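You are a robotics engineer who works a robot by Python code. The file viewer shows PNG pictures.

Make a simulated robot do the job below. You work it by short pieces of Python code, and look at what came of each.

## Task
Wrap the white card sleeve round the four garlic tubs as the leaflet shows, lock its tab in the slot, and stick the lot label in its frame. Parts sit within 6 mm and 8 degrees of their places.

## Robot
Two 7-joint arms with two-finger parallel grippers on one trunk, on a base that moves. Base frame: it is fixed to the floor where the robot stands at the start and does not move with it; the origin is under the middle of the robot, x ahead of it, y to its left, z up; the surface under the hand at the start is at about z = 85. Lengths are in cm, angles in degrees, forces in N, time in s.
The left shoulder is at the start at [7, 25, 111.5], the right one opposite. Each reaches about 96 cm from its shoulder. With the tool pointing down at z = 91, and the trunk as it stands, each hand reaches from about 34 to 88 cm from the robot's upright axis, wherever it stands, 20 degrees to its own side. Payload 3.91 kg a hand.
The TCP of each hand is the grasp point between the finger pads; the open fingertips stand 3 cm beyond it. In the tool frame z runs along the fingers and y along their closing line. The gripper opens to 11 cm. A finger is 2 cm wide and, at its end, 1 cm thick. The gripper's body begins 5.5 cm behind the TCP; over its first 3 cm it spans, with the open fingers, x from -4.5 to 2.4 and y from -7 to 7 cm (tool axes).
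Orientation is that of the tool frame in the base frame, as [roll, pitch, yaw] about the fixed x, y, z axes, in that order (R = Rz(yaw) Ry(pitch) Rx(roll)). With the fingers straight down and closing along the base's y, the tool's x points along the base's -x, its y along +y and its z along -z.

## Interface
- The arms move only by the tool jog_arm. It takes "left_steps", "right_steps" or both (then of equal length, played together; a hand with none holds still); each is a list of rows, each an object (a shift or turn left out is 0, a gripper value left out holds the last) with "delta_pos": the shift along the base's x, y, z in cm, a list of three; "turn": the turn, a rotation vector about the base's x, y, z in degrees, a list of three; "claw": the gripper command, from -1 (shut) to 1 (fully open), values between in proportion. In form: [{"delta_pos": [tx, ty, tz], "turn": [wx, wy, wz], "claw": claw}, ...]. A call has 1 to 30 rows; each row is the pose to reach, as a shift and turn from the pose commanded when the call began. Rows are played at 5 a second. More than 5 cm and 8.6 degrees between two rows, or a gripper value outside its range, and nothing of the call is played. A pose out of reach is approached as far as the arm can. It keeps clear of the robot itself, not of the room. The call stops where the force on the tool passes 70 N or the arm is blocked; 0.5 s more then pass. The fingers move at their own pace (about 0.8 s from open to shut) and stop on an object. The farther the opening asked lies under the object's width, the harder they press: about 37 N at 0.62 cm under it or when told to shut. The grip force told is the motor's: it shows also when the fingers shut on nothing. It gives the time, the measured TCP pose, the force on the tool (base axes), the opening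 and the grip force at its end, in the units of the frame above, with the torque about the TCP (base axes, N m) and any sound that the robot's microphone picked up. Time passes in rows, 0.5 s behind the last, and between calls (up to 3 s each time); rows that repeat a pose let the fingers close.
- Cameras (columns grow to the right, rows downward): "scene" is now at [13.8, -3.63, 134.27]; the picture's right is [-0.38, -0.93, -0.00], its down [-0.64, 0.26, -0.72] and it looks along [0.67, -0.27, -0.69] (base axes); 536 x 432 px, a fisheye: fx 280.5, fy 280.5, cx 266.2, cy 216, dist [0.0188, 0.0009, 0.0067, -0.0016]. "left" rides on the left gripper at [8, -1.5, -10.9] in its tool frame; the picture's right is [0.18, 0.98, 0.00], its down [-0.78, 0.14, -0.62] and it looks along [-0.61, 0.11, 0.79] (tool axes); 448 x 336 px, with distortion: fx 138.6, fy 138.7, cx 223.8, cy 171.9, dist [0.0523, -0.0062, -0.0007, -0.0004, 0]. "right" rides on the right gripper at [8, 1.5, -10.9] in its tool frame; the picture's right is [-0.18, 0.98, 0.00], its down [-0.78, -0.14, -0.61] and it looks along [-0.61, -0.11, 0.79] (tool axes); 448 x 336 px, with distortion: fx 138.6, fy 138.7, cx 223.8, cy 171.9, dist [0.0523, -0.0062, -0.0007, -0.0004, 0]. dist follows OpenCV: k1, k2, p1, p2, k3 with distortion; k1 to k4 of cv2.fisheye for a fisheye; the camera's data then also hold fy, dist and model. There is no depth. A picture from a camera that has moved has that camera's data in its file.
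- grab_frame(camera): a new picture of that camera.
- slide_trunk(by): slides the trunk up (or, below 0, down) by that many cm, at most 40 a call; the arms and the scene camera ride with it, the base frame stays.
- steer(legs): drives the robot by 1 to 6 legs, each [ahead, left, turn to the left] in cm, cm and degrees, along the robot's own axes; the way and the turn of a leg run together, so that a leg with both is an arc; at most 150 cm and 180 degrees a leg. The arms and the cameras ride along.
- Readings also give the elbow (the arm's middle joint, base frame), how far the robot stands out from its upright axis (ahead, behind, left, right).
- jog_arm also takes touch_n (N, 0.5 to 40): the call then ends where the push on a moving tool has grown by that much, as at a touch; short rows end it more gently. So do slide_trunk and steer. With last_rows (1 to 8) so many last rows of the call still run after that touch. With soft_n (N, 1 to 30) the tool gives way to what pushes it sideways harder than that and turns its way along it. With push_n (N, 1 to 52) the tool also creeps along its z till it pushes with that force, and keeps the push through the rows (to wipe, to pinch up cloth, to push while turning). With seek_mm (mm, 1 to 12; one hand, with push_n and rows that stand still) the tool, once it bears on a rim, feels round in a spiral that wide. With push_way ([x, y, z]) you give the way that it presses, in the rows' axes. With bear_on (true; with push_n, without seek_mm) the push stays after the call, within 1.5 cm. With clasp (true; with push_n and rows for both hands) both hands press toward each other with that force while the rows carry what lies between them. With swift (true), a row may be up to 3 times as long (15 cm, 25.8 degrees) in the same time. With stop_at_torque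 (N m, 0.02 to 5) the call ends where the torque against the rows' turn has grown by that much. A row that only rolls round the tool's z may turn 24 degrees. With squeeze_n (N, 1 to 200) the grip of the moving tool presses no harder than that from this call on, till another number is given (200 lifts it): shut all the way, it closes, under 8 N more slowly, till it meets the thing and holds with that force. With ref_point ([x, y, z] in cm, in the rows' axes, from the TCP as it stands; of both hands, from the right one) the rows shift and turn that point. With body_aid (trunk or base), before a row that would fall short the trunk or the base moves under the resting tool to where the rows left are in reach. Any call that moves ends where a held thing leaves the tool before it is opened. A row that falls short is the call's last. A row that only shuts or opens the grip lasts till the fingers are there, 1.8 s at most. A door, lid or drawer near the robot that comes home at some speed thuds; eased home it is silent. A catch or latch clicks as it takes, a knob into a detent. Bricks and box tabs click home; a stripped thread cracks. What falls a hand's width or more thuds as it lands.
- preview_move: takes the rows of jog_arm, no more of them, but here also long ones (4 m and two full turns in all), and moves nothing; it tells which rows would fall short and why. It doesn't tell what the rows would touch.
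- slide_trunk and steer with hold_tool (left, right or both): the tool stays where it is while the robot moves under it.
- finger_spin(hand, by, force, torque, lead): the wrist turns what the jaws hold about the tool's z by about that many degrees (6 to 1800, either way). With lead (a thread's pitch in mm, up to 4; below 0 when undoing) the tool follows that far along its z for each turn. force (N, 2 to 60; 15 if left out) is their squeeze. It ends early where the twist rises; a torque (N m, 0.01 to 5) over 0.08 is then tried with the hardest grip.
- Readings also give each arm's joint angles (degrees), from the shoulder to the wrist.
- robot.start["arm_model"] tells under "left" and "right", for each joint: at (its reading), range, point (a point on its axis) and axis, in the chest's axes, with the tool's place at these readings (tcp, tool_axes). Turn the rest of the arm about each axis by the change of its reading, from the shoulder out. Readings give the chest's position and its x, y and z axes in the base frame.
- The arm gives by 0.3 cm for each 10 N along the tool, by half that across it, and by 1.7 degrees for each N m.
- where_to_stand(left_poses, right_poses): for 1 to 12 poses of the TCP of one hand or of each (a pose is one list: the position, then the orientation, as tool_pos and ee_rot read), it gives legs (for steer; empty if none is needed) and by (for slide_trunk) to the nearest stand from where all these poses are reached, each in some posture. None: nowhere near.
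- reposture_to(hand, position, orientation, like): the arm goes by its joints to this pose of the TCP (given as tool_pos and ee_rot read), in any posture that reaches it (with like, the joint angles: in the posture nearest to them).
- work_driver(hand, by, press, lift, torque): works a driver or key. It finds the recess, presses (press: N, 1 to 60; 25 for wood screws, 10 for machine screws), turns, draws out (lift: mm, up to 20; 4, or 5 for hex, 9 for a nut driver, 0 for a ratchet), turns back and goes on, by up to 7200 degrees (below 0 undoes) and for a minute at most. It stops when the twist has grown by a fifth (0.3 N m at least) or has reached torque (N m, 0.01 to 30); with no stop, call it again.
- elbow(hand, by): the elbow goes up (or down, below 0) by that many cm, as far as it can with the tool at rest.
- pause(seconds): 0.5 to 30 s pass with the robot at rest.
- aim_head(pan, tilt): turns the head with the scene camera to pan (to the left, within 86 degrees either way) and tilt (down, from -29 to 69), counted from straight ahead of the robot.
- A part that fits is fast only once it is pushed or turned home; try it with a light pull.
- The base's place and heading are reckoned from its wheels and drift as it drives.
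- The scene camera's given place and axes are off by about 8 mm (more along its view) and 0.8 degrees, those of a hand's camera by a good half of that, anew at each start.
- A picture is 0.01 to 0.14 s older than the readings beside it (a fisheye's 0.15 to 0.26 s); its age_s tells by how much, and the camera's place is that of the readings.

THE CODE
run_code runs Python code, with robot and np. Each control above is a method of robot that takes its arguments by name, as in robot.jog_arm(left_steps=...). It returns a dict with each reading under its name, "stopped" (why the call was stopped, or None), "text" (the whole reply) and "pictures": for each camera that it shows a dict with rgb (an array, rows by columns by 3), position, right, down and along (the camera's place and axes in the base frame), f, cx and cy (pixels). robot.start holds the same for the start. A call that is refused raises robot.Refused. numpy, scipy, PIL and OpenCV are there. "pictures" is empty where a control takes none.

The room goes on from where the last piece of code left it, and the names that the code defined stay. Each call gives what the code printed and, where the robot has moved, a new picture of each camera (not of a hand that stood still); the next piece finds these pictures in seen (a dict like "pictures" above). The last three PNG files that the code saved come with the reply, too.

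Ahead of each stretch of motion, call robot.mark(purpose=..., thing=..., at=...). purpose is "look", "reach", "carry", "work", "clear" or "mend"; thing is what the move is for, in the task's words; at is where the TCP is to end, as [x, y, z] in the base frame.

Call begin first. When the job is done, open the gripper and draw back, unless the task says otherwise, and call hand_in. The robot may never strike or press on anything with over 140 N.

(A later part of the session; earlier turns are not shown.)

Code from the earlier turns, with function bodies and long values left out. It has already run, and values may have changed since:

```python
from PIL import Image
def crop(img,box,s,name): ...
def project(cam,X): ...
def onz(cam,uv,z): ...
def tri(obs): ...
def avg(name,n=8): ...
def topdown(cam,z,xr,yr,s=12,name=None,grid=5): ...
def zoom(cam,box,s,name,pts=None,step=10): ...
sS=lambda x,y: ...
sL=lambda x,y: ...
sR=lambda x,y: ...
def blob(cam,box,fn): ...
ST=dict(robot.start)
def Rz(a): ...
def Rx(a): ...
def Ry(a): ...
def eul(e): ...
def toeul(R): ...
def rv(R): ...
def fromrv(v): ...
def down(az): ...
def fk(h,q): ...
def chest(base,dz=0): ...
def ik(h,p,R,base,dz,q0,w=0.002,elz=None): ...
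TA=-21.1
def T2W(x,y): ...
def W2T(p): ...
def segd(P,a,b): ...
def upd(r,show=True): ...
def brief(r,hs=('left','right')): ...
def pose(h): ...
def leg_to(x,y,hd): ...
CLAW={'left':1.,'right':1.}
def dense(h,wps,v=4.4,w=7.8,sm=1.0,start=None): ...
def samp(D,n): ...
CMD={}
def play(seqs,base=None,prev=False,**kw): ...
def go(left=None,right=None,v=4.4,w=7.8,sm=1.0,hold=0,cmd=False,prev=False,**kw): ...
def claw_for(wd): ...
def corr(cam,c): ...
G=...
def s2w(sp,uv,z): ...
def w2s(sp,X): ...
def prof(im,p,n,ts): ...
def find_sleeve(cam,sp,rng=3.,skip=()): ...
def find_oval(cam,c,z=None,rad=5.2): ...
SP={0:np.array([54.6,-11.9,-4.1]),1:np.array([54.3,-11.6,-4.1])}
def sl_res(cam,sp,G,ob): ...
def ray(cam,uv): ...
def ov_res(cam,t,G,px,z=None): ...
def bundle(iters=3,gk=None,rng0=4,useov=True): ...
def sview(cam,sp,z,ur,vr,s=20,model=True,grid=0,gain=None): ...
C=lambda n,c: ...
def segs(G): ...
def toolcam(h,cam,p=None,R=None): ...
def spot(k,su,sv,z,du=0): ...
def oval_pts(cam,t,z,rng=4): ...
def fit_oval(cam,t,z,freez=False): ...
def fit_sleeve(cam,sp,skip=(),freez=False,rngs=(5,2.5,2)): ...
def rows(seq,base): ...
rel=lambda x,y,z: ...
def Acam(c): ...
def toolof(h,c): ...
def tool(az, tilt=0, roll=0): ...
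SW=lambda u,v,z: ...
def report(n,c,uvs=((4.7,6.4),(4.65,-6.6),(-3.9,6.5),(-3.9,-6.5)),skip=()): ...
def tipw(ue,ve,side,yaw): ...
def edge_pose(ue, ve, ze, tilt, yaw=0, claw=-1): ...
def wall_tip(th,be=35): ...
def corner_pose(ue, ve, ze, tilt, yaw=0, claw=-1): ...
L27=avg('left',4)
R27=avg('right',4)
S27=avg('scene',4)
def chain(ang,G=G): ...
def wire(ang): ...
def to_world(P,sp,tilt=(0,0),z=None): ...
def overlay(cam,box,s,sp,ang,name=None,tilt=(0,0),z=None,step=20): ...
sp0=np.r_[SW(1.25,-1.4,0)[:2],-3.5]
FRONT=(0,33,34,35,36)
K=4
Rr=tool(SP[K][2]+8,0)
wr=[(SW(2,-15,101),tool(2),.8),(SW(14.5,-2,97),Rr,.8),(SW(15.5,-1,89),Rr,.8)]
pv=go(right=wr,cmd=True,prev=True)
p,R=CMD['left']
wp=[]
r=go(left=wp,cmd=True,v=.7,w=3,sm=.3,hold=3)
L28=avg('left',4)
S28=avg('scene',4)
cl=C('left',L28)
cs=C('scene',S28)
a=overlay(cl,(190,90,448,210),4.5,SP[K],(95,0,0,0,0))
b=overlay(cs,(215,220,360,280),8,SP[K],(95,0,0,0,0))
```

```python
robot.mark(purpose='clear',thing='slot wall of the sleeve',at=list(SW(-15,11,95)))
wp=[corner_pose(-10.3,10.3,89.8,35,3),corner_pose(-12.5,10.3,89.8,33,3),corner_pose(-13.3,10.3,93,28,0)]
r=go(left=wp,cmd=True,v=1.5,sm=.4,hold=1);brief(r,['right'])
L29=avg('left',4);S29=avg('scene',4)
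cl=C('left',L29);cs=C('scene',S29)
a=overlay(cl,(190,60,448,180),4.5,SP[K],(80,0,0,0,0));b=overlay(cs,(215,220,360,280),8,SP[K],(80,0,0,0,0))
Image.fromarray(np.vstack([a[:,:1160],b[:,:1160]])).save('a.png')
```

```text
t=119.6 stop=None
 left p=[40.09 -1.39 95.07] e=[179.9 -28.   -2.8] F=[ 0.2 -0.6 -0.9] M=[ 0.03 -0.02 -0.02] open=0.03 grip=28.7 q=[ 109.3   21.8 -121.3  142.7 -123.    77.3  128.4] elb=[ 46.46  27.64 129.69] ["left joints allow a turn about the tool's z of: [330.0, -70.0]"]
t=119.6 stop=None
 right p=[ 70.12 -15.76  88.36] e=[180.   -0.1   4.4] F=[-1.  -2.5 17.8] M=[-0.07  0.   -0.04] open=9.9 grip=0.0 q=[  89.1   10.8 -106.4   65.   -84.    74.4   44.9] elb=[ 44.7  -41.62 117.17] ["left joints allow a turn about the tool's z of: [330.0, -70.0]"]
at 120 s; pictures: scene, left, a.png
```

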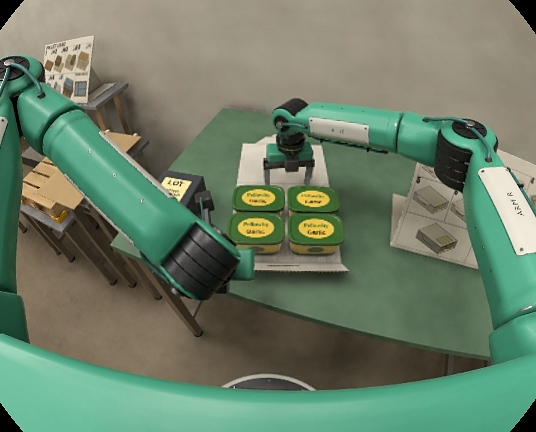

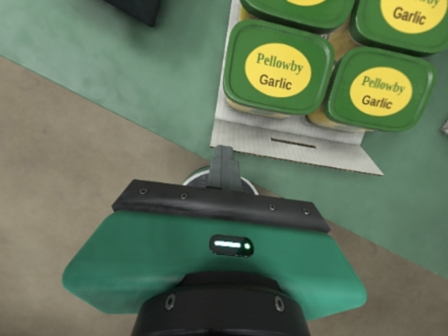

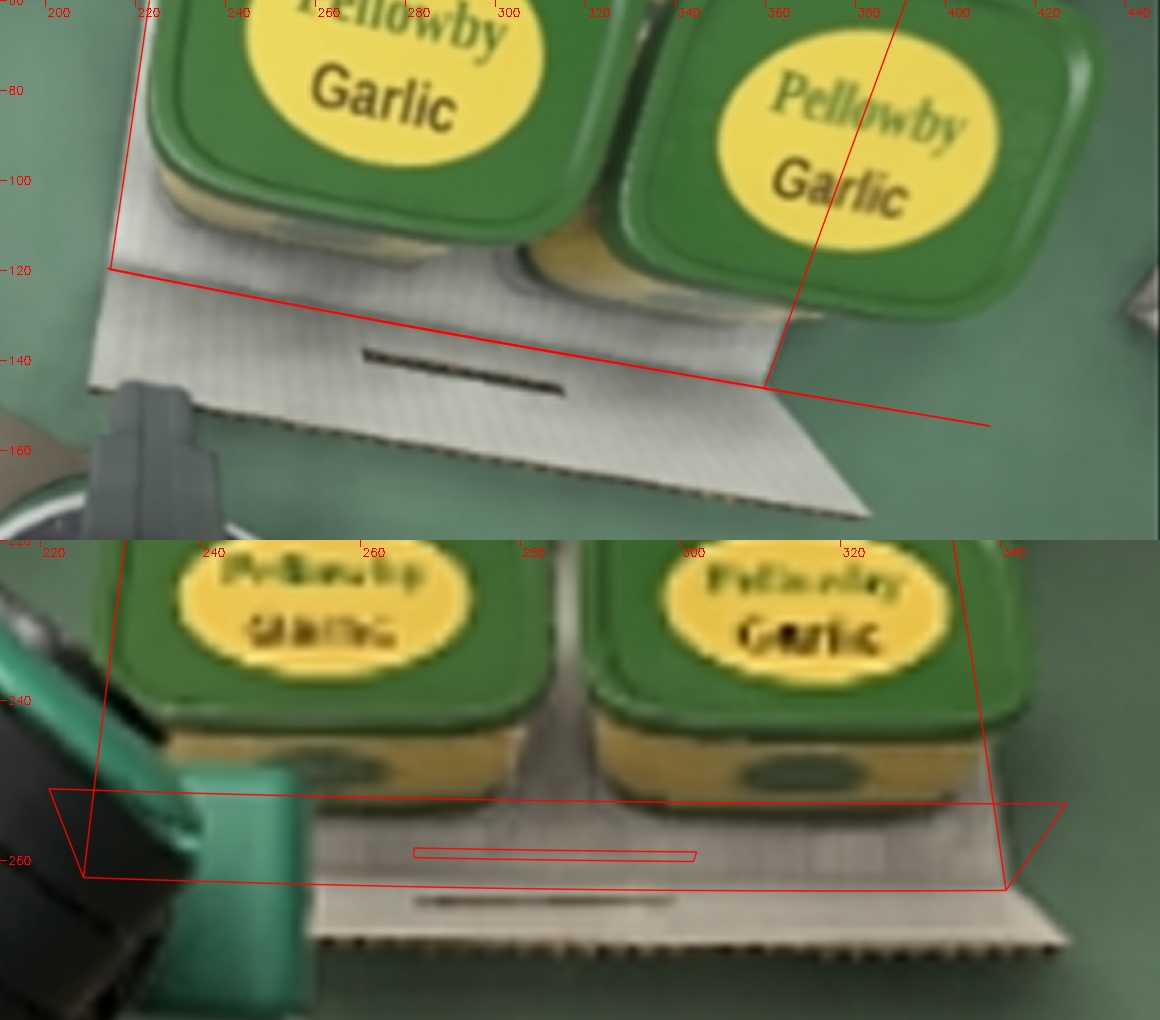

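```python
print(fit_sleeve(cs,SP[K],skip=FRONT,rngs=(3,2)),fit_sleeve(cl,SP[K],skip=FRONT,rngs=(3,2)))
LF=np.array([[60.6+14.3*s,y,85+26.3*s] for s in np.linspace(0,1,16) for y in np.linspace(-18.5,-62,30)])@Rz(TA).T+[-.3,-.5,0]
def lift_pose(c2,c3,c4=0,s=1.15,zoff=0,claw=-1,lag=0):
    F,c1,P=chain((0,c2,c3,c4,0));tot=c2+c3+c4;a=np.radians(tot)
    tip=P[3]+s*np.array([np.cos(a),np.sin(a)])-.2*np.array([-np.sin(a),np.cos(a)])
    R=tool(SP[K][2],tot-lag);return (SW(tip[0],0,G['z']+tip[1]+zoff)-R@[0,0,3],R,claw)
for u0,v0,dz in((-39,9,6),(-38,14,12),(-39,14,6)):
    b=[*SW(u0,v0,0)[:2],SP[K][2]];print('stand',u0,v0,dz,W2T(b[:2]))
    q=np.array(ST['right_joint angles'])
    for c2,c3 in((0,0),(10,7),(20,15),(35,20),(50,22),(65,22)):
        p,R,_=lift_pose(c2,c3)
        q,e,pts=ik('right',p,R,b,dz,q);print(c2,q,round(e,2),pts[3],round(min(segd(LF,pts[3],pts[5]),segd(LF,pts[1],pts[3])),1))
```

```text
(array([ 55.02, -13.72,  -3.66,  85.08]), 29, 0.1) (array([ 54.86, -13.52,  -3.51,  85.08]), 17, 0.05)
stand -39 9 6 [16.04  3.71  0.  ]
0 [  85.63    4.03 -104.06   35.63  -80.59   78.23   31.14] 0.0 [ 61.69 -31.07 114.11] 14.0
10 [  94.94   16.82 -105.     66.71  -93.49   68.63   52.06] 0.0 [ 60.02 -39.83 120.49] 10.8
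20 [ 101.8    25.45 -104.63   90.52 -112.76   66.86   72.55] 0.0 [ 57.21 -45.38 124.72] 13.4
35 [ 105.98   31.69 -103.12  113.26 -135.11   75.68   91.63] 0.0 [ 54.54 -49.14 126.87] 15.8
50 [ 107.77   32.77 -104.07  130.23 -152.41   90.31  103.61] 0.0 [ 53.84 -49.77 127.78] 17.4
65 [ 116.27   25.01 -116.16  142.67 -163.    107.18  119.84] 0.0 [ 54.5  -45.06 133.24] 21.9
stand -38 14 12 [15.47  8.77  0.  ]
0 [  81.73    9.71 -105.52   39.9   -81.98   73.05   30.06] 0.0 [ 62.14 -30.08 117.4 ] 15.9
10 [  90.73   22.7  -106.64   70.8   -97.41   63.79   52.02] 0.0 [ 59.99 -38.77 123.57] 13.9
20 [  96.14   32.16 -105.38   94.92 -119.76   63.67   73.3 ] 0.0 [ 56.74 -44.58 126.87] 15.4
35 [  97.99   39.52 -103.38  117.96 -144.49   73.98   91.4 ] 0.0 [ 53.59 -48.7  127.66] 16.7
50 [ 104.82   39.73 -113.01  134.86 -163.     87.35  107.61] 0.0 [ 52.8  -48.84 131.07] 20.0
65 [ 125.74   11.76 -142.76  143.   -163.    107.4   148.15] 1.93 [ 55.59 -31.77 145.35] 32.0
stand -39 14 6 [14.52  8.47  0.  ]
0 [  86.23   10.13 -104.39   40.6   -80.69   77.54   29.89] 0.0 [ 61.45 -30.31 114.55] 14.8
10 [  95.08   22.5  -104.93   69.7   -93.78   68.08   49.36] 0.0 [ 58.94 -38.56 120.49] 11.7
20 [ 101.37   31.76 -104.01   93.17 -113.24   65.98   68.96] 0.0 [ 55.44 -44.24 124.09] 13.6
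35 [ 104.64   39.3  -101.78  116.06 -136.17   73.67   87.23] 0.0 [ 52.   -48.46 125.39] 15.8
50 [ 105.33   42.15 -102.1   133.49 -154.95   86.79   98.48] 0.0 [ 50.63 -49.96 125.44] 17.1
65 [ 121.71   29.26 -123.49  143.   -163.    103.18  123.13] 2.04 [ 52.01 -42.71 135.47] 24.8
at 120 s; pictures: none, as the robot has not moved
```

```python
SP[4]=np.array([54.87,-13.55,-3.55])
def sframe(z,xh):
    # tool rotation from its z and a hint for x, both in sleeve axes (u,v,up)
    z=np.array(z,float);z/=np.linalg.norm(z);x=np.array(xh,float);x-=z*(x@z);x/=np.linalg.norm(x)
    return Rz(SP[K][2])@np.stack([x,np.cross(z,x),z],1)
pR,RR=pose('right');CMD['right']=(pR,RR)
wl=[(SW(-12,13,103),sframe((.3,-.1,-.95),(1,0,0))),(SW(3,19,108),sframe((-.1,-.55,-.83),(1,0,0)))]
wr=[(pR+[0,0,2],None,.8),(SW(20,-7,93),tool(SP[K][2]),.8)]
robot.mark(purpose='reach',thing='tab of the sleeve',at=list(SW(40.1,0,88.1)))
r=go(left=wl,right=wr,cmd=True,v=4,sm=1)
b=[*SW(-39,12,0)[:2],SP[K][2]]
r=upd(robot.steer(legs=[leg_to(*b)]),False);brief(r);print(ST['robot x, y, heading'],b)
S30=avg('scene');L30=avg('left',4);R30=avg('right',6)
for n,c in(('scene',S30),('left',L30),('right',R30)): print(n,fit_sleeve(C(n,c),SP[K],skip=FRONT,rngs=(6,3,2)),fit_sleeve(C(n,c),SP[K],skip=FRONT,rngs=(6,3,2),freez=True))
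print(w2s(SP[K],toolof('right',R30)[0]))
```

```text
t=122.6 stop=None
 left p=[ 59.2    5.45 107.76] e=[146.3   5.2  -6.4] F=[ 0.2  0.6 -0.7] M=[-0.04 -0.02 -0.01] open=0.03 grip=28.5 q=[ 105.6   50.2 -103.   101.5  -52.7   66.2   42.8] elb=[ 37.91  44.47 125.49]
 right p=[ 74.35 -21.41  91.93] e=[179.9   0.2  -3.5] F=[-0.3  1.  -0.2] M=[ 0.    0.01 -0.01] open=9.9 grip=0.1 q=[  90.9   13.1 -104.9   57.7  -81.4   78.2   42.8] elb=[ 44.52 -42.82 118.39] ["left joints allow a turn about the tool's z of: [220.0, -150.0]", "right joints allow a turn about the tool's z of: [130.0, -210.0]"]
t=124.8 stop=None
 left p=[ 74.74  14.31 107.78] e=[146.2   5.2  -5.6] F=[ 0.4 -0.2  0.7] M=[-0.01 -0.06 -0.02] open=0.03 grip=28.9 q=[ 105.6   50.2 -103.   101.5  -52.7   66.2   42.8] elb=[ 53.13  53.18 125.32]
 right p=[ 90.23 -12.32  91.91] e=[179.9   0.2  -2.7] F=[-0.3 -0.2  0. ] M=[ 0.    0.02 -0.01] open=9.9 grip=0.1 q=[  90.9   13.1 -104.9   57.7  -81.4   78.2   42.8] elb=[ 61.22 -33.96 118.42] []
[16.67, 0.82, -3.6] [np.float64(16.68787004213085), np.float64(0.8418362928568488), np.float64(-3.55)]
scene (array([ 54.95, -13.89,  -3.7 ,  85.08]), 110, 0.14) (array([ 54.77, -13.86,  -3.65,  85.27]), 110, 0.09)
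left (array([ 54.85, -13.81,  -3.53,  85.08]), 50, 0.08) (array([ 54.83, -13.94,  -3.38,  84.98]), 50, 0.08)
right (array([ 54.6 , -13.83,  -3.79,  85.08]), 70, 0.34) (array([ 54.7 , -13.74,  -3.73,  85.35]), 71, 0.09)
[35.23  3.41 91.96]
at 125 s; pictures: scene, right, left
```

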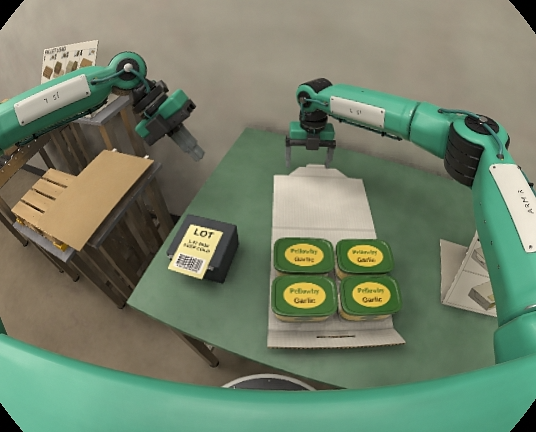

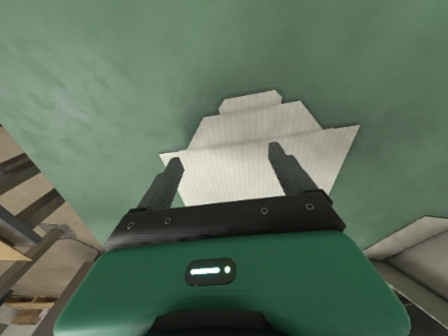

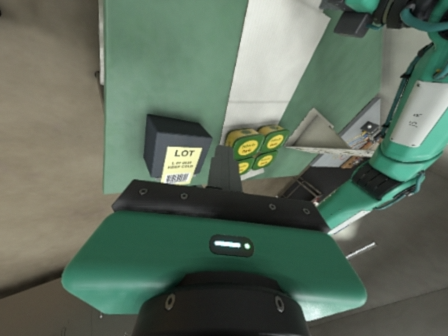

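```python
c=C('right',R30);spR=np.array([54.7,-13.74,-3.73])
a=sview(c,spR,85.35,(33,43),(-10,10),50,grid=1);Image.fromarray(a).save('a.png')
p,R=toolof('right',R30);o=ST['right_opening']/2
P3=np.array([[x,y,z] for x in(-1,1) for y in(-o-1,-o,o,o+1) for z in (3,0)])
zoom(R30,(140,130,320,205),6,'b.png',project(c,p+P3@R.T))
```

```text
at 125 s; pictures: a.png, b.png
```

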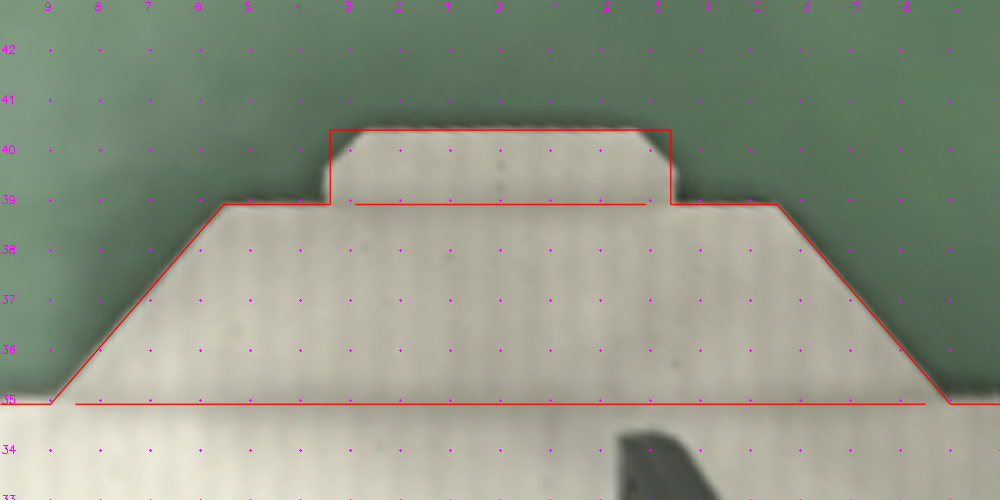

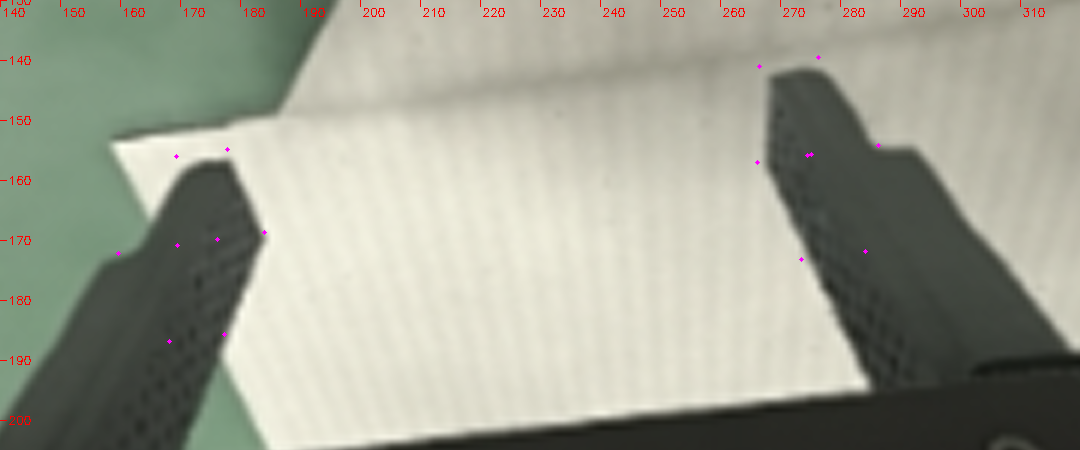

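```python
SP[5]=spR.copy();K=5
CMD['right']=toolof('right',R30)
r=go(right=[(SW(40.15,0,90.3),tool(SP[K][2]),claw_for(8.6)),(SW(40.15,0,88.6),None,None)],cmd=True,v=2.5,sm=.6,hold=1)
R31=avg('right',6);c=C('right',R31);p,R=toolof('right',R31)
sp=fit_sleeve(c,SP[K],skip=FRONT,rngs=(4,3,2),freez=True);print(sp,w2s(sp[0],p),toeul(R),w2s(SP[K],p))
o=ST['right_opening']/2
P3=np.array([[x,y,3] for x in(-1,1) for y in(-o-1,-o,o,o+1)]);print(w2s(sp[0],p+P3@R.T))
zoom(R31,(140,120,320,205),6,'b.png',project(c,p+P3@R.T))
```

```text
t=126.1 stop=None
 right p=[ 94.86 -16.43  88.58] e=[179.8  -0.1  -3.6] F=[ 0.6  0.3 -0.4] M=[ 0.02  0.   -0.02] open=8.62 grip=0.0 q=[  86.5    9.1 -104.4   40.7  -81.1   77.5   31.2] elb=[ 61.43 -31.56 115.53] ["right joints allow a turn about the tool's z of: [140.0, -200.0]"]
(array([ 54.94, -12.9 ,  -3.56,  85.33]), 39, 0.1) [40.12 -1.1  88.57] [179.85  -0.11  -3.41] [40.32 -0.12 88.57]
[[39.11  4.2  85.56]
 [39.12  3.2  85.56]
 [39.14 -5.42 85.58]
 [39.14 -6.42 85.58]
 [41.11  4.21 85.56]
 [41.12  3.21 85.56]
 [41.14 -5.41 85.58]
 [41.14 -6.41 85.59]]
at 126 s; pictures: scene, right, b.png
```

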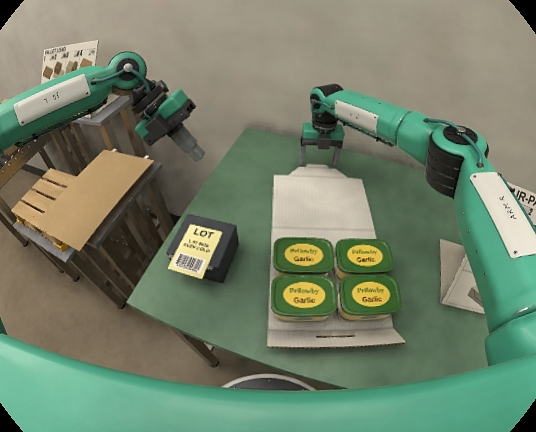

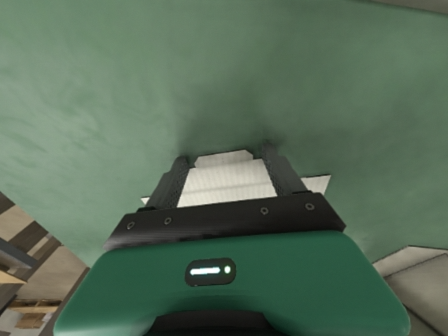

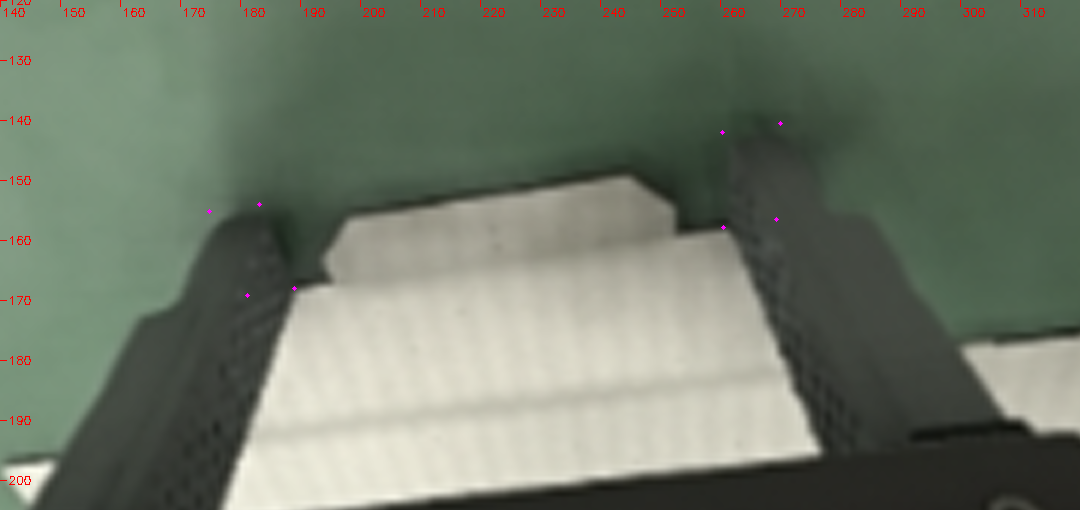

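```python
r=upd(robot.jog_arm(right_steps=[{'delta_pos':[-.04,.1,-.2]},{'delta_pos':[-.04,.1,-.3]},{'delta_pos':[-.04,.1,-.3]},{'delta_pos':[-.04,.1,-.3]}],push_n=4),False);brief(r,['right'])
R32=avg('right',3);print(toolof('right',R32)[0])
r=upd(robot.jog_arm(right_steps=[{'claw':-1}]*4,push_n=4,squeeze_n=200),False);brief(r,['right']);CLAW['right']=-1.
R33=avg('right',6);print(toolof('right',R33)[0])
zoom(R33,(140,120,320,205),6,'b.png')
```

```text
t=127.0 stop=None
 right p=[ 94.66 -16.34  88.08] e=[-180.    -0.1   -3.6] F=[ 0.1 -0.3  4. ] M=[ 0.08  0.07 -0.02] open=8.62 grip=0.0 q=[  86.1    9.  -104.4   40.6  -81.2   77.    31.2] elb=[ 61.38 -31.28 115.08] ["right joints allow a turn about the tool's z of: [140.0, -200.0]"]
[ 94.85 -16.38  88.  ]
t=128.4 stop=None
 right p=[ 94.63 -16.35  88.09] e=[179.8  -0.1  -3.6] F=[0.6 1.  4.9] M=[ 0.04 -0.02  0.02] open=6.85 grip=36.7 q=[  86.1    9.  -104.5   40.6  -81.2   77.1   31.3] elb=[ 61.38 -31.28 115.08] ["right joints allow a turn about the tool's z of: [140.0, -200.0]"]
[ 94.8  -16.39  88.04]
at 128 s; pictures: scene, right, b.png
```

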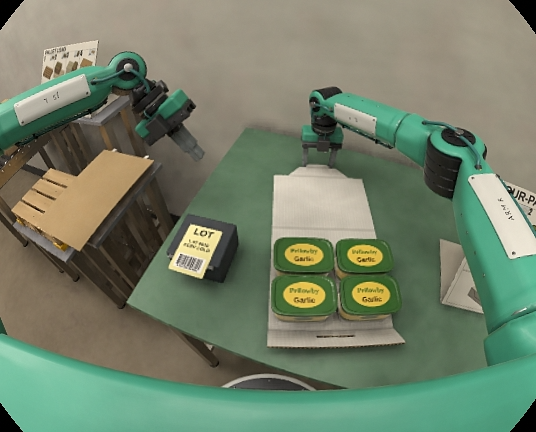

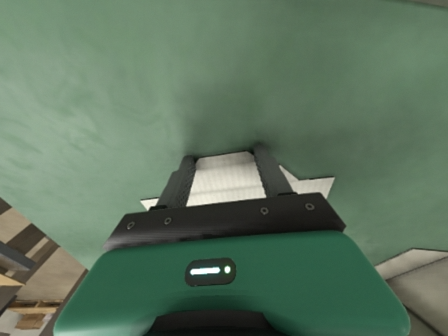

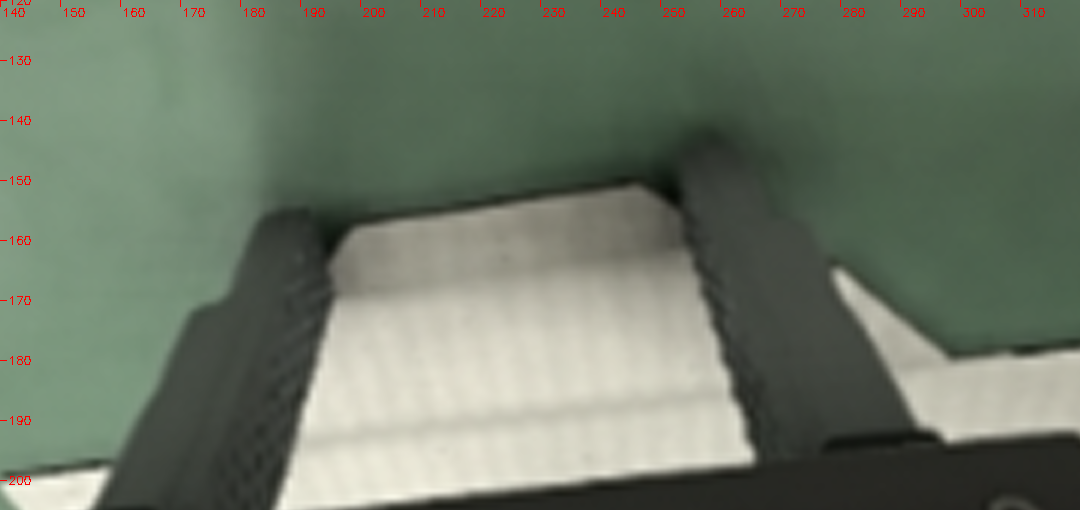

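```python
p,R=toolof('right',R33);print(w2s(SP[K],p))
LO=p-lift_pose(0,0,s=1.2,zoff=.16)[0];print(LO)
def lp(c2,c3,c4=0,lag=0):
    a,b,c=lift_pose(c2,c3,c4,s=1.2,zoff=.16,lag=lag);return (a+LO,b,c)
CMD['right']=(p,lp(0,0)[1])
robot.mark(purpose='work',thing='fold the back wall and top of the sleeve up',at=list(lp(50,20)[0]))
r=go(right=[lp(a,.6*a,.1*a) for a in(1,2,4,6,8,10)],cmd=True,v=1.0,w=2.5,sm=.6,hold=2)
R34=avg('right',4);L34=avg('left',4);S34=avg('scene',4)
a=overlay(C('left',L34),(200,0,360,180),5,SP[K],(48,10,6,1,0));b=zoom(R34,(140,120,320,220),5)
Image.fromarray(a).save('a.png');Image.fromarray(b).save('b.png')
```

```text
[40.19 -0.04 88.04]
[ 0.06 -0.04 -0.01]
t=130.9 stop=None
 right p=[ 92.8  -16.15  95.62] e=[179.8 -17.2  -3.6] F=[1.4 1.1 0.1] M=[-0.01 -0.02 -0.04] open=6.85 grip=37.5 q=[  95.7   20.8 -107.2   69.7  -93.5   66.4   51.4] elb=[ 58.93 -39.28 121.69] ["right joints allow a turn about the tool's z of: [120.0, -220.0]"]
Traceback (most recent call last):
  File "code61", line 10, in <module>
    a=overlay(C('left',L34),(200,0,360,180),5,SP[K],(48,10,6,1,0));b=zoom(R34,(140,120,320,220),5)
                                                                     ~~~~^^^^^^^^^^^^^^^^^^^^^^^^^
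TypeError: zoom() missing 1 required positional argument: 'name'
at 131 s; pictures: scene, right
```

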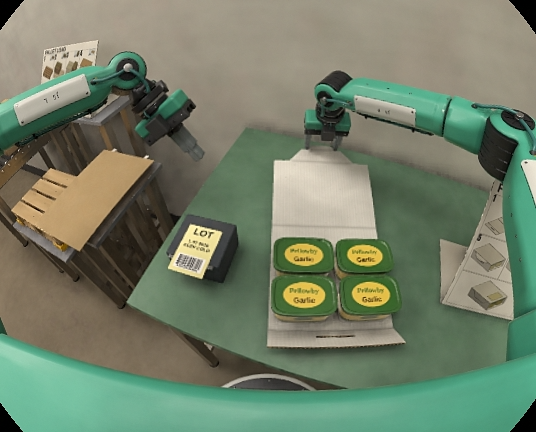

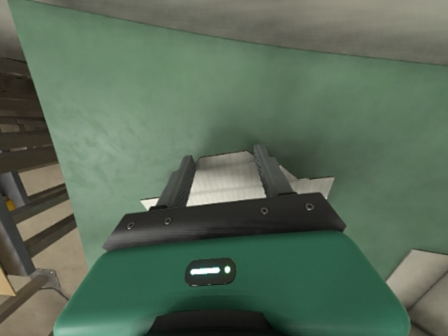

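```python
a=overlay(C('left',L34),(200,0,360,180),5,SP[K]+[.15,-.07,.2],(48,10,6,1,0));b=zoom(R34,(140,120,320,220),5,None)
Image.fromarray(a).save('a.png');Image.fromarray(np.vstack([zoom(R33,(140,120,320,220),5,None),b])).save('b.png')
overlay(C('scene',S34),(250,130,420,360),4.5,SP[K]+[.1,-.1,.05],(48,10,6,1,0),'c.png',z=85.27);
```

```text
at 131 s; pictures: a.png, b.png, c.png
```

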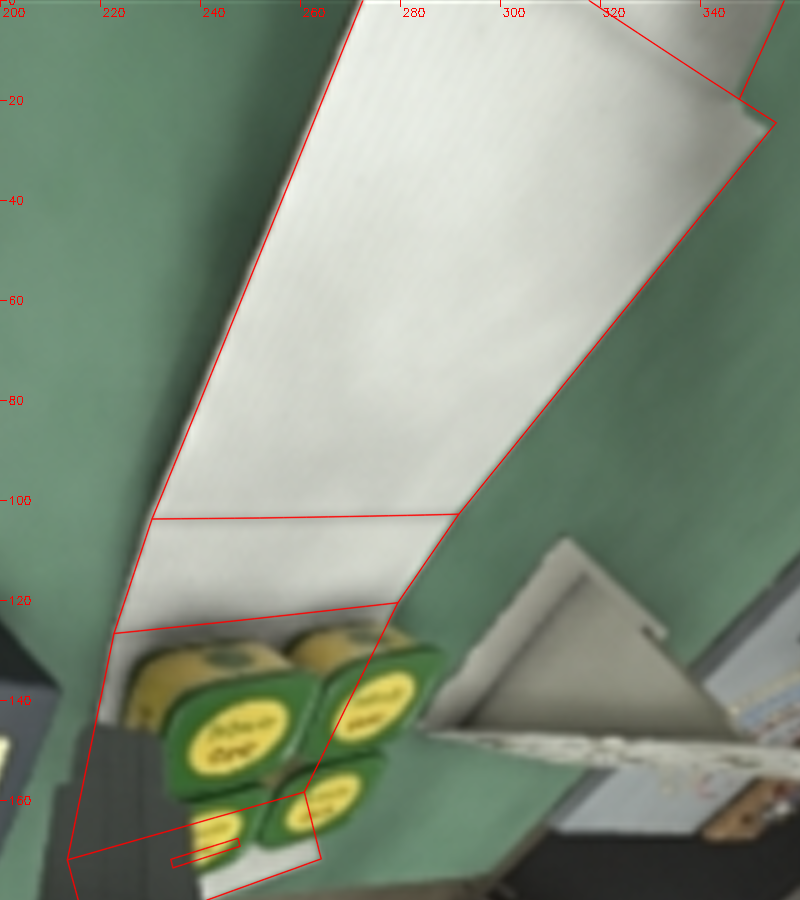

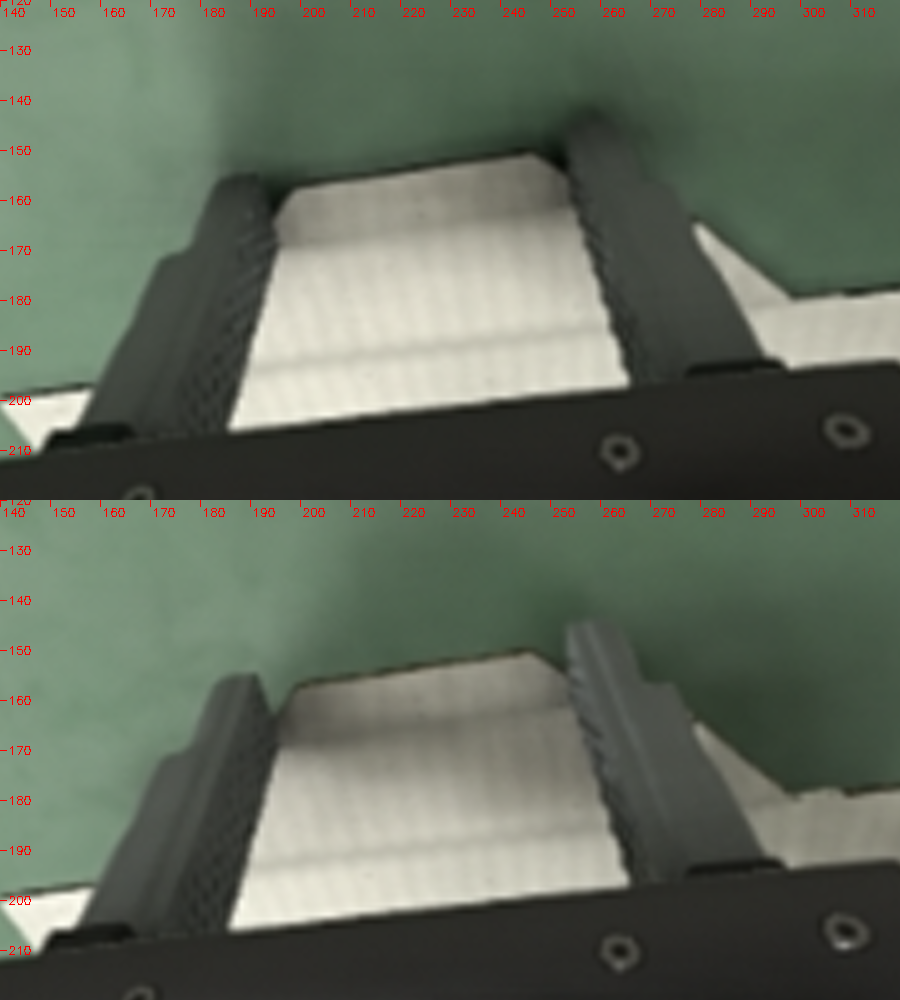

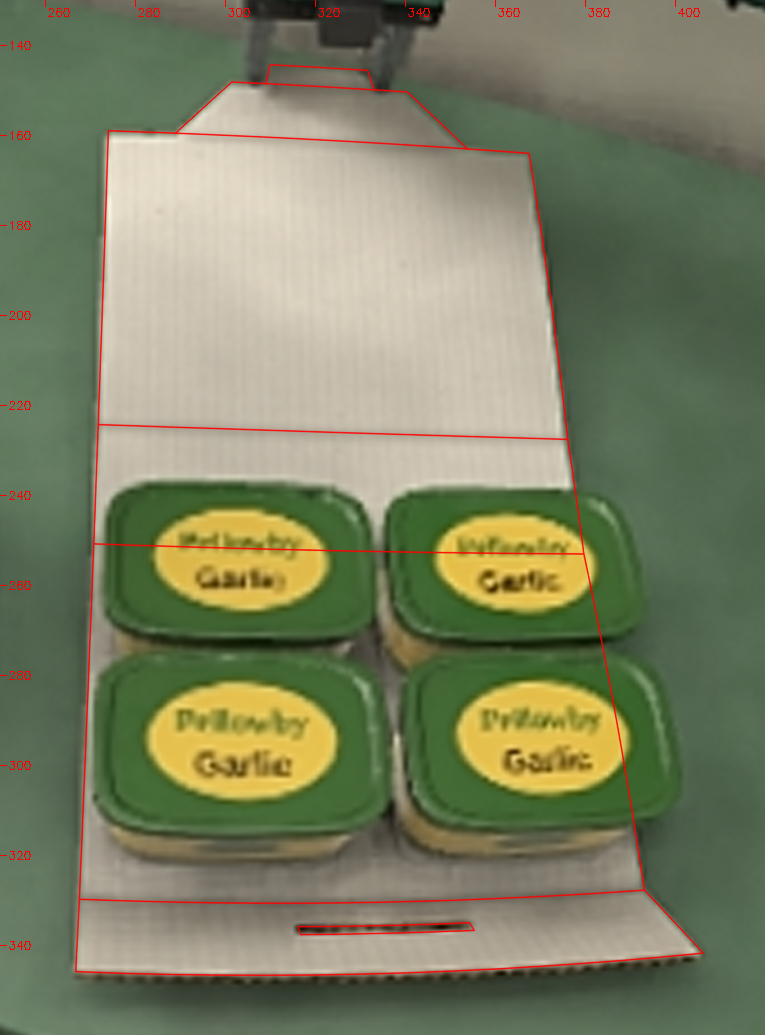

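```python
GAM=12
def flap_pose(c2,c3,c4,s=2.2,vt=5.4,claw=-1,zoff=0,sp=None,gam=None):
    sp=SP[K] if sp is None else sp; g=np.radians(GAM if gam is None else gam)
    F,c1,P=chain((0,c2,c3,c4,0));a=np.radians(c2+c3+c4)
    t=np.array([np.cos(a),0,np.sin(a)]);n=np.array([np.sin(a),0,-np.cos(a)]);ev=np.array([0,1.,0])
    tip=np.array([P[2][0],vt,P[2][1]])+s*t+.1*n
    z=-ev*np.cos(g)+t*np.sin(g);x=-t*np.cos(g)-ev*np.sin(g)
    R=Rz(sp[2])@np.stack([x,np.cross(z,x),z],1)
    return (to_world(tip,sp)+[0,0,zoff]-3*R[:,2],R,claw)
path=[(50,21,3),(65,25,3),(80,30,3),(90,45,3),(90,65,3),(90,82,3),(90,70,45),(90,70,90),(90,70,130),(90,80,90),(90,90,80)]
for u0,v0 in((-39,12),(-54,8)):
    b=[*SW(u0,v0,0)[:2],SP[K][2]];print('stand',u0,v0)
    q=np.array(ST['left_joint angles']);q[6]=130
    for cc in path:
        p,R,_=flap_pose(*cc)
        q,e,pts=ik('left',p,R,b,6,q);print(cc,q,round(e,2),'elbow',w2s(SP[K],pts[3]),'wrist',w2s(SP[K],pts[5]))
print(ST['left_joint angles'],pose('left')[1])
```

```text
stand -39 12
(50, 21, 3) [ 55.95  31.58 -61.02  98.51 -26.07  29.47 111.49] 0.0 elbow [-2.29 56.24 98.7 ] wrist [ 19.22  26.92 105.84]
(65, 25, 3) [ 52.55  35.15 -58.95 112.15 -33.62  25.5  101.29] 0.0 elbow [-4.45 58.4  97.8 ] wrist [ 12.36  26.92 107.76]
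(80, 30, 3) [ 47.64  38.17 -59.01 124.47 -43.38  22.48  89.26] 0.0 elbow [-7.1  60.15 96.32] wrist [  5.    26.92 107.38]
(90, 45, 3) [ 38.76  40.36 -61.41 133.62 -56.88  22.71  69.43] 0.0 elbow [-11.27  61.34  93.39] wrist [ -2.26  26.92 103.73]
(90, 65, 3) [ 29.71  40.92 -62.72 134.56 -64.79  26.59  47.47] 0.0 elbow [-15.45  61.62  90.62] wrist [-5.6  26.92 99.08]
(90, 82, 3) [ 22.39  40.76 -62.89 131.7  -68.76  30.58  25.78] 0.0 elbow [-18.97  61.53  88.67] wrist [-7.05 26.92 94.43]
(90, 70, 45) [ 29.04  40.89 -62.46 135.87 -83.74  31.7   18.13] 0.0 elbow [-15.75  61.61  90.42] wrist [-6.36 26.92 99.45]
(90, 70, 90) [  31.73   41.92  -65.46  138.7  -105.74   30.46   -5.01] 0.0 elbow [-14.8   62.14  91.51] wrist [ -7.75  26.92 100.62]
(90, 70, 130) [  32.05   42.65  -68.17  140.66 -127.65   27.11  -25.33] 0.0 elbow [-14.89  62.5   91.82] wrist [ -9.37  26.92 100.55]
(90, 80, 90) [  29.4    43.05  -69.35  137.29 -111.05   26.46  -15.36] 0.0 elbow [-16.21  62.71  91.19] wrist [-9.   26.92 97.54]
(90, 90, 80) [  28.24   43.71  -72.84  134.08 -107.94   22.65  -22.59] 0.0 elbow [-16.97  63.03  91.06] wrist [-9.29 26.92 94.26]
stand -54 8
(50, 21, 3) [ 66.74  22.95 -63.74  64.18 -15.68  51.31 103.5 ] 0.0 elbow [-12.01  46.73 103.5 ] wrist [ 19.22  26.92 105.84]
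(65, 25, 3) [ 61.55  29.62 -59.49  83.07 -20.81  45.46  91.02] 0.0 elbow [-15.03  51.06 101.42] wrist [ 12.36  26.92 107.76]
(80, 30, 3) [ 54.49  34.6  -55.87  98.81 -27.33  41.91  76.71] 0.0 elbow [-18.61  54.13  98.72] wrist [  5.    26.92 107.38]
(90, 45, 3) [ 44.13  37.96 -53.15 110.83 -36.71  41.78  55.49] 0.0 elbow [-23.31  56.12  94.95] wrist [ -2.26  26.92 103.73]
(90, 65, 3) [ 35.95  38.51 -52.13 113.63 -44.26  44.64  35.39] 0.0 elbow [-26.86  56.44  92.03] wrist [-5.6  26.92 99.08]
(90, 82, 3) [ 29.82  37.75 -51.6  112.12 -50.23  47.84  16.57] 0.0 elbow [-29.52  56.02  89.78] wrist [-7.05 26.92 94.43]
(90, 70, 45) [ 33.45  37.59 -49.11 115.17 -60.04  48.77   0.82] 0.0 elbow [-27.73  55.97  90.94] wrist [-6.36 26.92 99.45]
(90, 70, 90) [ 32.2   37.72 -47.4  118.29 -74.53  46.46 -31.65] 0.0 elbow [-28.31  56.08  90.62] wrist [ -7.75  26.92 100.62]
(90, 70, 130) [ 29.68  37.79 -46.07 120.86 -85.15  40.73 -63.26] 0.0 elbow [-29.5   56.14  89.89] wrist [ -9.37  26.92 100.55]
(90, 80, 90) [ 28.82  38.33 -48.75 117.95 -76.79  43.61 -44.13] 0.0 elbow [-30.06  56.39  89.76] wrist [-9.   26.92 97.53]
(90, 90, 80) [ 25.66  37.7  -49.1  115.48 -75.91  43.47 -49.59] 0.0 elbow [-31.51  56.03  88.63] wrist [-9.29 26.92 94.26]
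[105.6, 50.2, -103.0, 101.5, -52.7, 66.2, 42.8] [[ 0.99 -0.03 -0.13]
 [-0.1  -0.83 -0.55]
 [-0.09  0.55 -0.83]]
at 131 s; pictures: none, as the robot has not moved
```

```python
CMD['left']=toolof('left',L34)
wr=[lp(c2,c3,c4) for c2,c3,c4 in((14,8,1.3),(19,10.5,1.6),(25,13,2),(31,15.5,2.3),(37,17.5,2.6),(43,19.5,2.8),(50,21,3))]
wl=[flap_pose(50,21,3,vt=16,claw=claw_for(4.2))]
pv=go(left=wl,right=wr,cmd=True,v=1.8,w=5,sm=1,prev=True)
if 'fall short' not in pv['text']:
    r=go(left=wl,right=wr,cmd=True,v=1.8,w=5,sm=1,hold=1)
    R35=avg('right',4);L35=avg('left',4);S35=avg('scene',4)
    overlay(C('left',L35),(100,0,448,230),3.3,SP[K]+[.15,-.07,.2],(48,50,21,3,0),'a.png')
    overlay(C('scene',S35),(230,60,430,360),3.5,SP[K]+[.1,-.1,.05],(48,50,21,3,0),'c.png',z=85.27)
    zoom(R35,(140,120,320,220),5,'b.png')
```

```text
preview 26 every row is in reach
t=136.6 stop=None
 left p=[ 76.25   3.81 109.67] e=[ -54.5   70.1 -146.5] F=[-0.6  0.8  0.5] M=[0.   0.03 0.02] open=4.17 grip=0.1 q=[ 76.8  47.9 -90.2 100.4  19.2  38.7  77.2] elb=[ 54.33  52.05 111.76]
 right p=[ 73.22 -14.87 113.89] e=[179.6 -74.2  -3.5] F=[1.3 0.8 0.3] M=[-0.05 -0.05 -0.31] open=6.85 grip=37.0 q=[ 112.6   36.8 -112.1  133.3 -156.5   87.3  107.8] elb=[ 51.32 -48.89 130.3 ] ["left joints allow a turn about the tool's z of: [310.0, -120.0]", "right joints allow a turn about the tool's z of: [80.0, -310.0]"]
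at 137 s; pictures: scene, right, left, a.png, c.png, b.png
```

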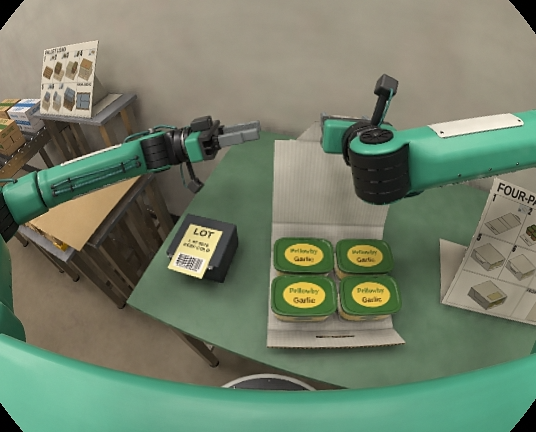

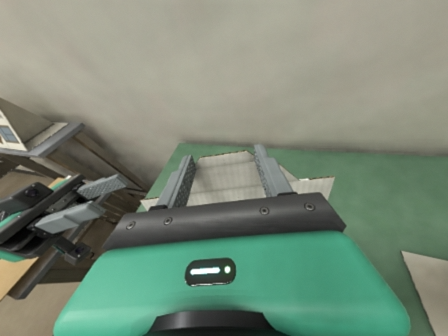

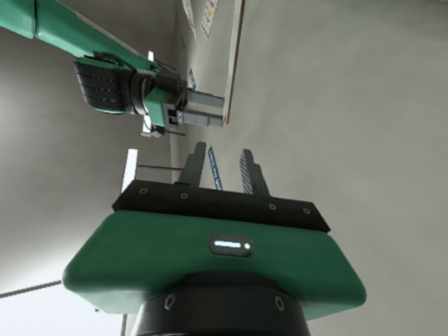

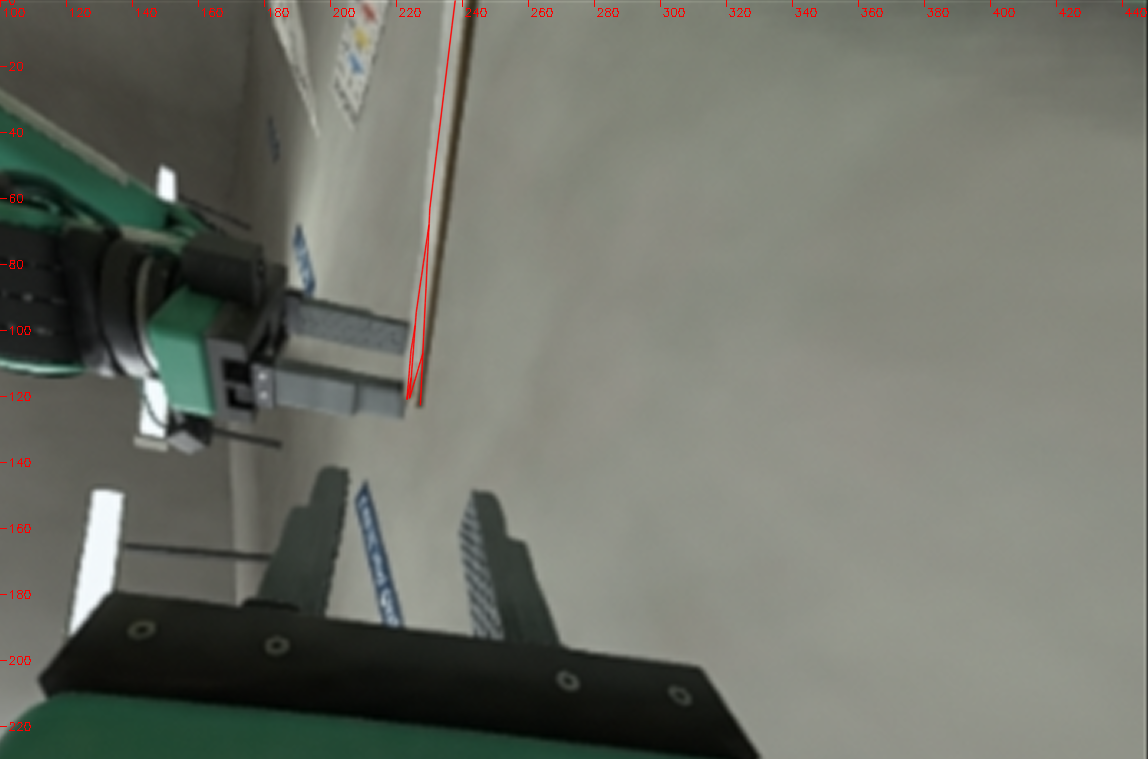

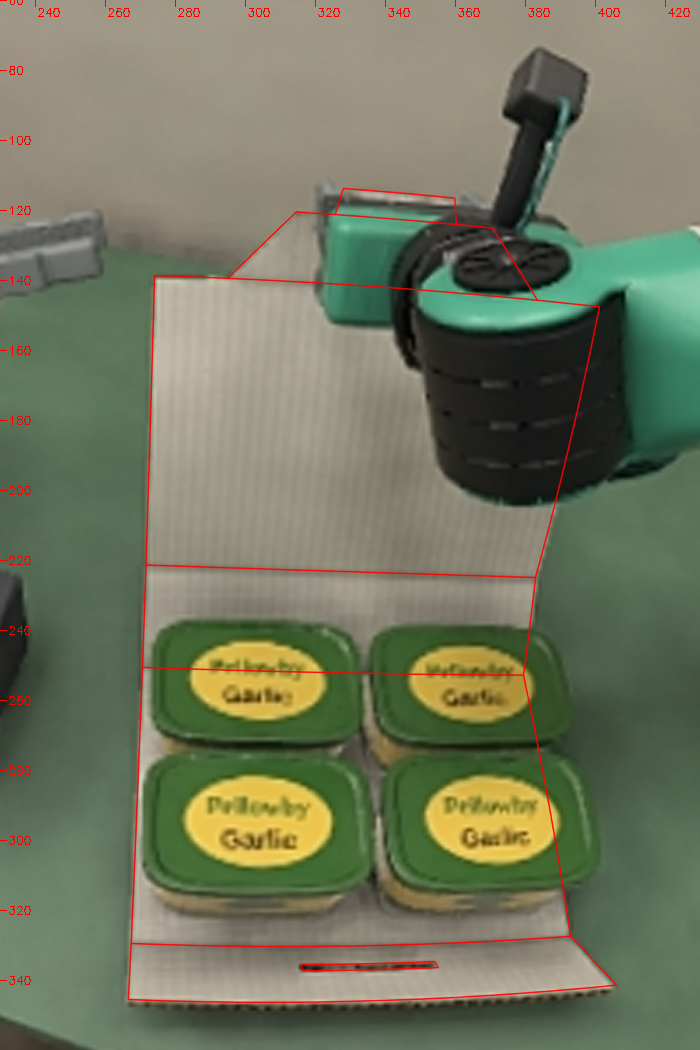

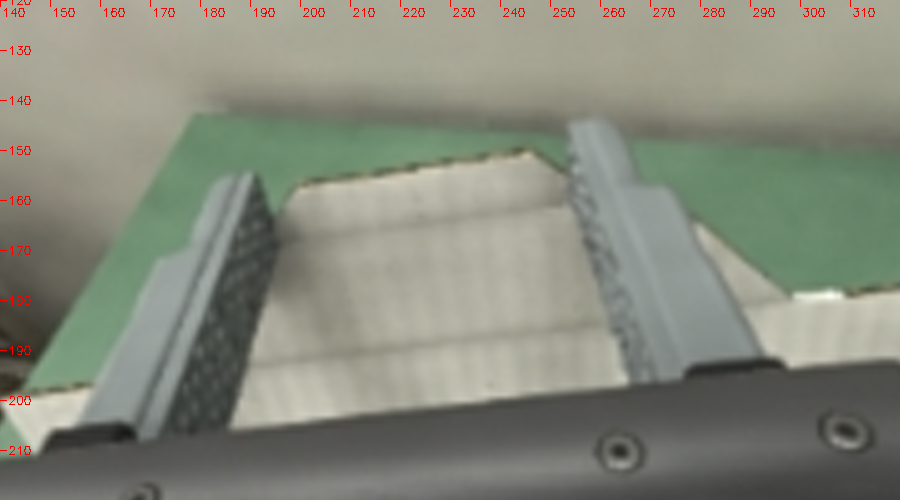

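```python
def onv(cam,uv,v,sp=None):
    sp=SP[K] if sp is None else sp
    o=w2s(sp,cam['position']);d=ray(cam,np.array(uv,float))@Rz(sp[2]);return o+d*(v-o[1])/d[1]
c=C('left',L35);g=L35['rgb'].astype(float).mean(2)
E=[]
for y in(5,25,45,65,85,105,118):
    x0=int(242.5-y*.128);pr=g[y,x0-3:x0+4];k=np.argmin(pr);dx=.5*(pr[k-1]-pr[k+1])/(pr[k-1]-2*pr[k]+pr[k+1]) if 0<k<6 else 0
    E.append(onv(c,(x0-3+k+dx,y),13.02));print(y,x0-3+k+dx,E[-1])
print(onv(c,(227.3,122.5),13.02),chain((0,50,21,3,0))[2],G['z'])
E=np.array(E);print(np.degrees(np.arctan(1/np.polyfit(E[:,2],E[:,0],1)[0])))
p,R=toolof('left',L35);print(w2s(SP[K],p+R[:,2]*3),w2s(SP[K],CMD['left'][0]+CMD['left'][1][:,2]*3),rv(R@CMD['left'][1].T))
p,R=toolof('right',R35);print(rv(R@CMD['right'][1].T),p-CMD['right'][0])
zoom(L35,(205,80,255,135),14,'a.png',step=5)
```

```text
5 242.492 [16.87 13.02 99.92]
25 239.9855072463768 [ 17.19  13.02 100.77]
45 237.26878612716763 [ 17.55  13.02 101.78]
65 234.7948717948718 [ 17.99  13.02 102.97]
85 232.03645833333334 [ 18.51  13.02 104.42]
105 229.46774193548387 [ 19.16  13.02 106.2 ]
118 227.7375 [ 19.67  13.02 107.59]
[ 19.88  13.02 108.12] [array([9.25, 0.  ]), array([13.64,  5.23]), array([19.77, 23.05]), array([20.87, 26.89]), array([21.28, 28.33])] 85.08294125993747
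69.96074935858663
[ 20.5   15.99 110.21] [ 20.47  16.   110.22] [ 0.18 -0.19  0.1 ]
[-0.25 -0.18 -0.26] [-0.11 -0.13 -0.05]
at 137 s; pictures: a.png
```

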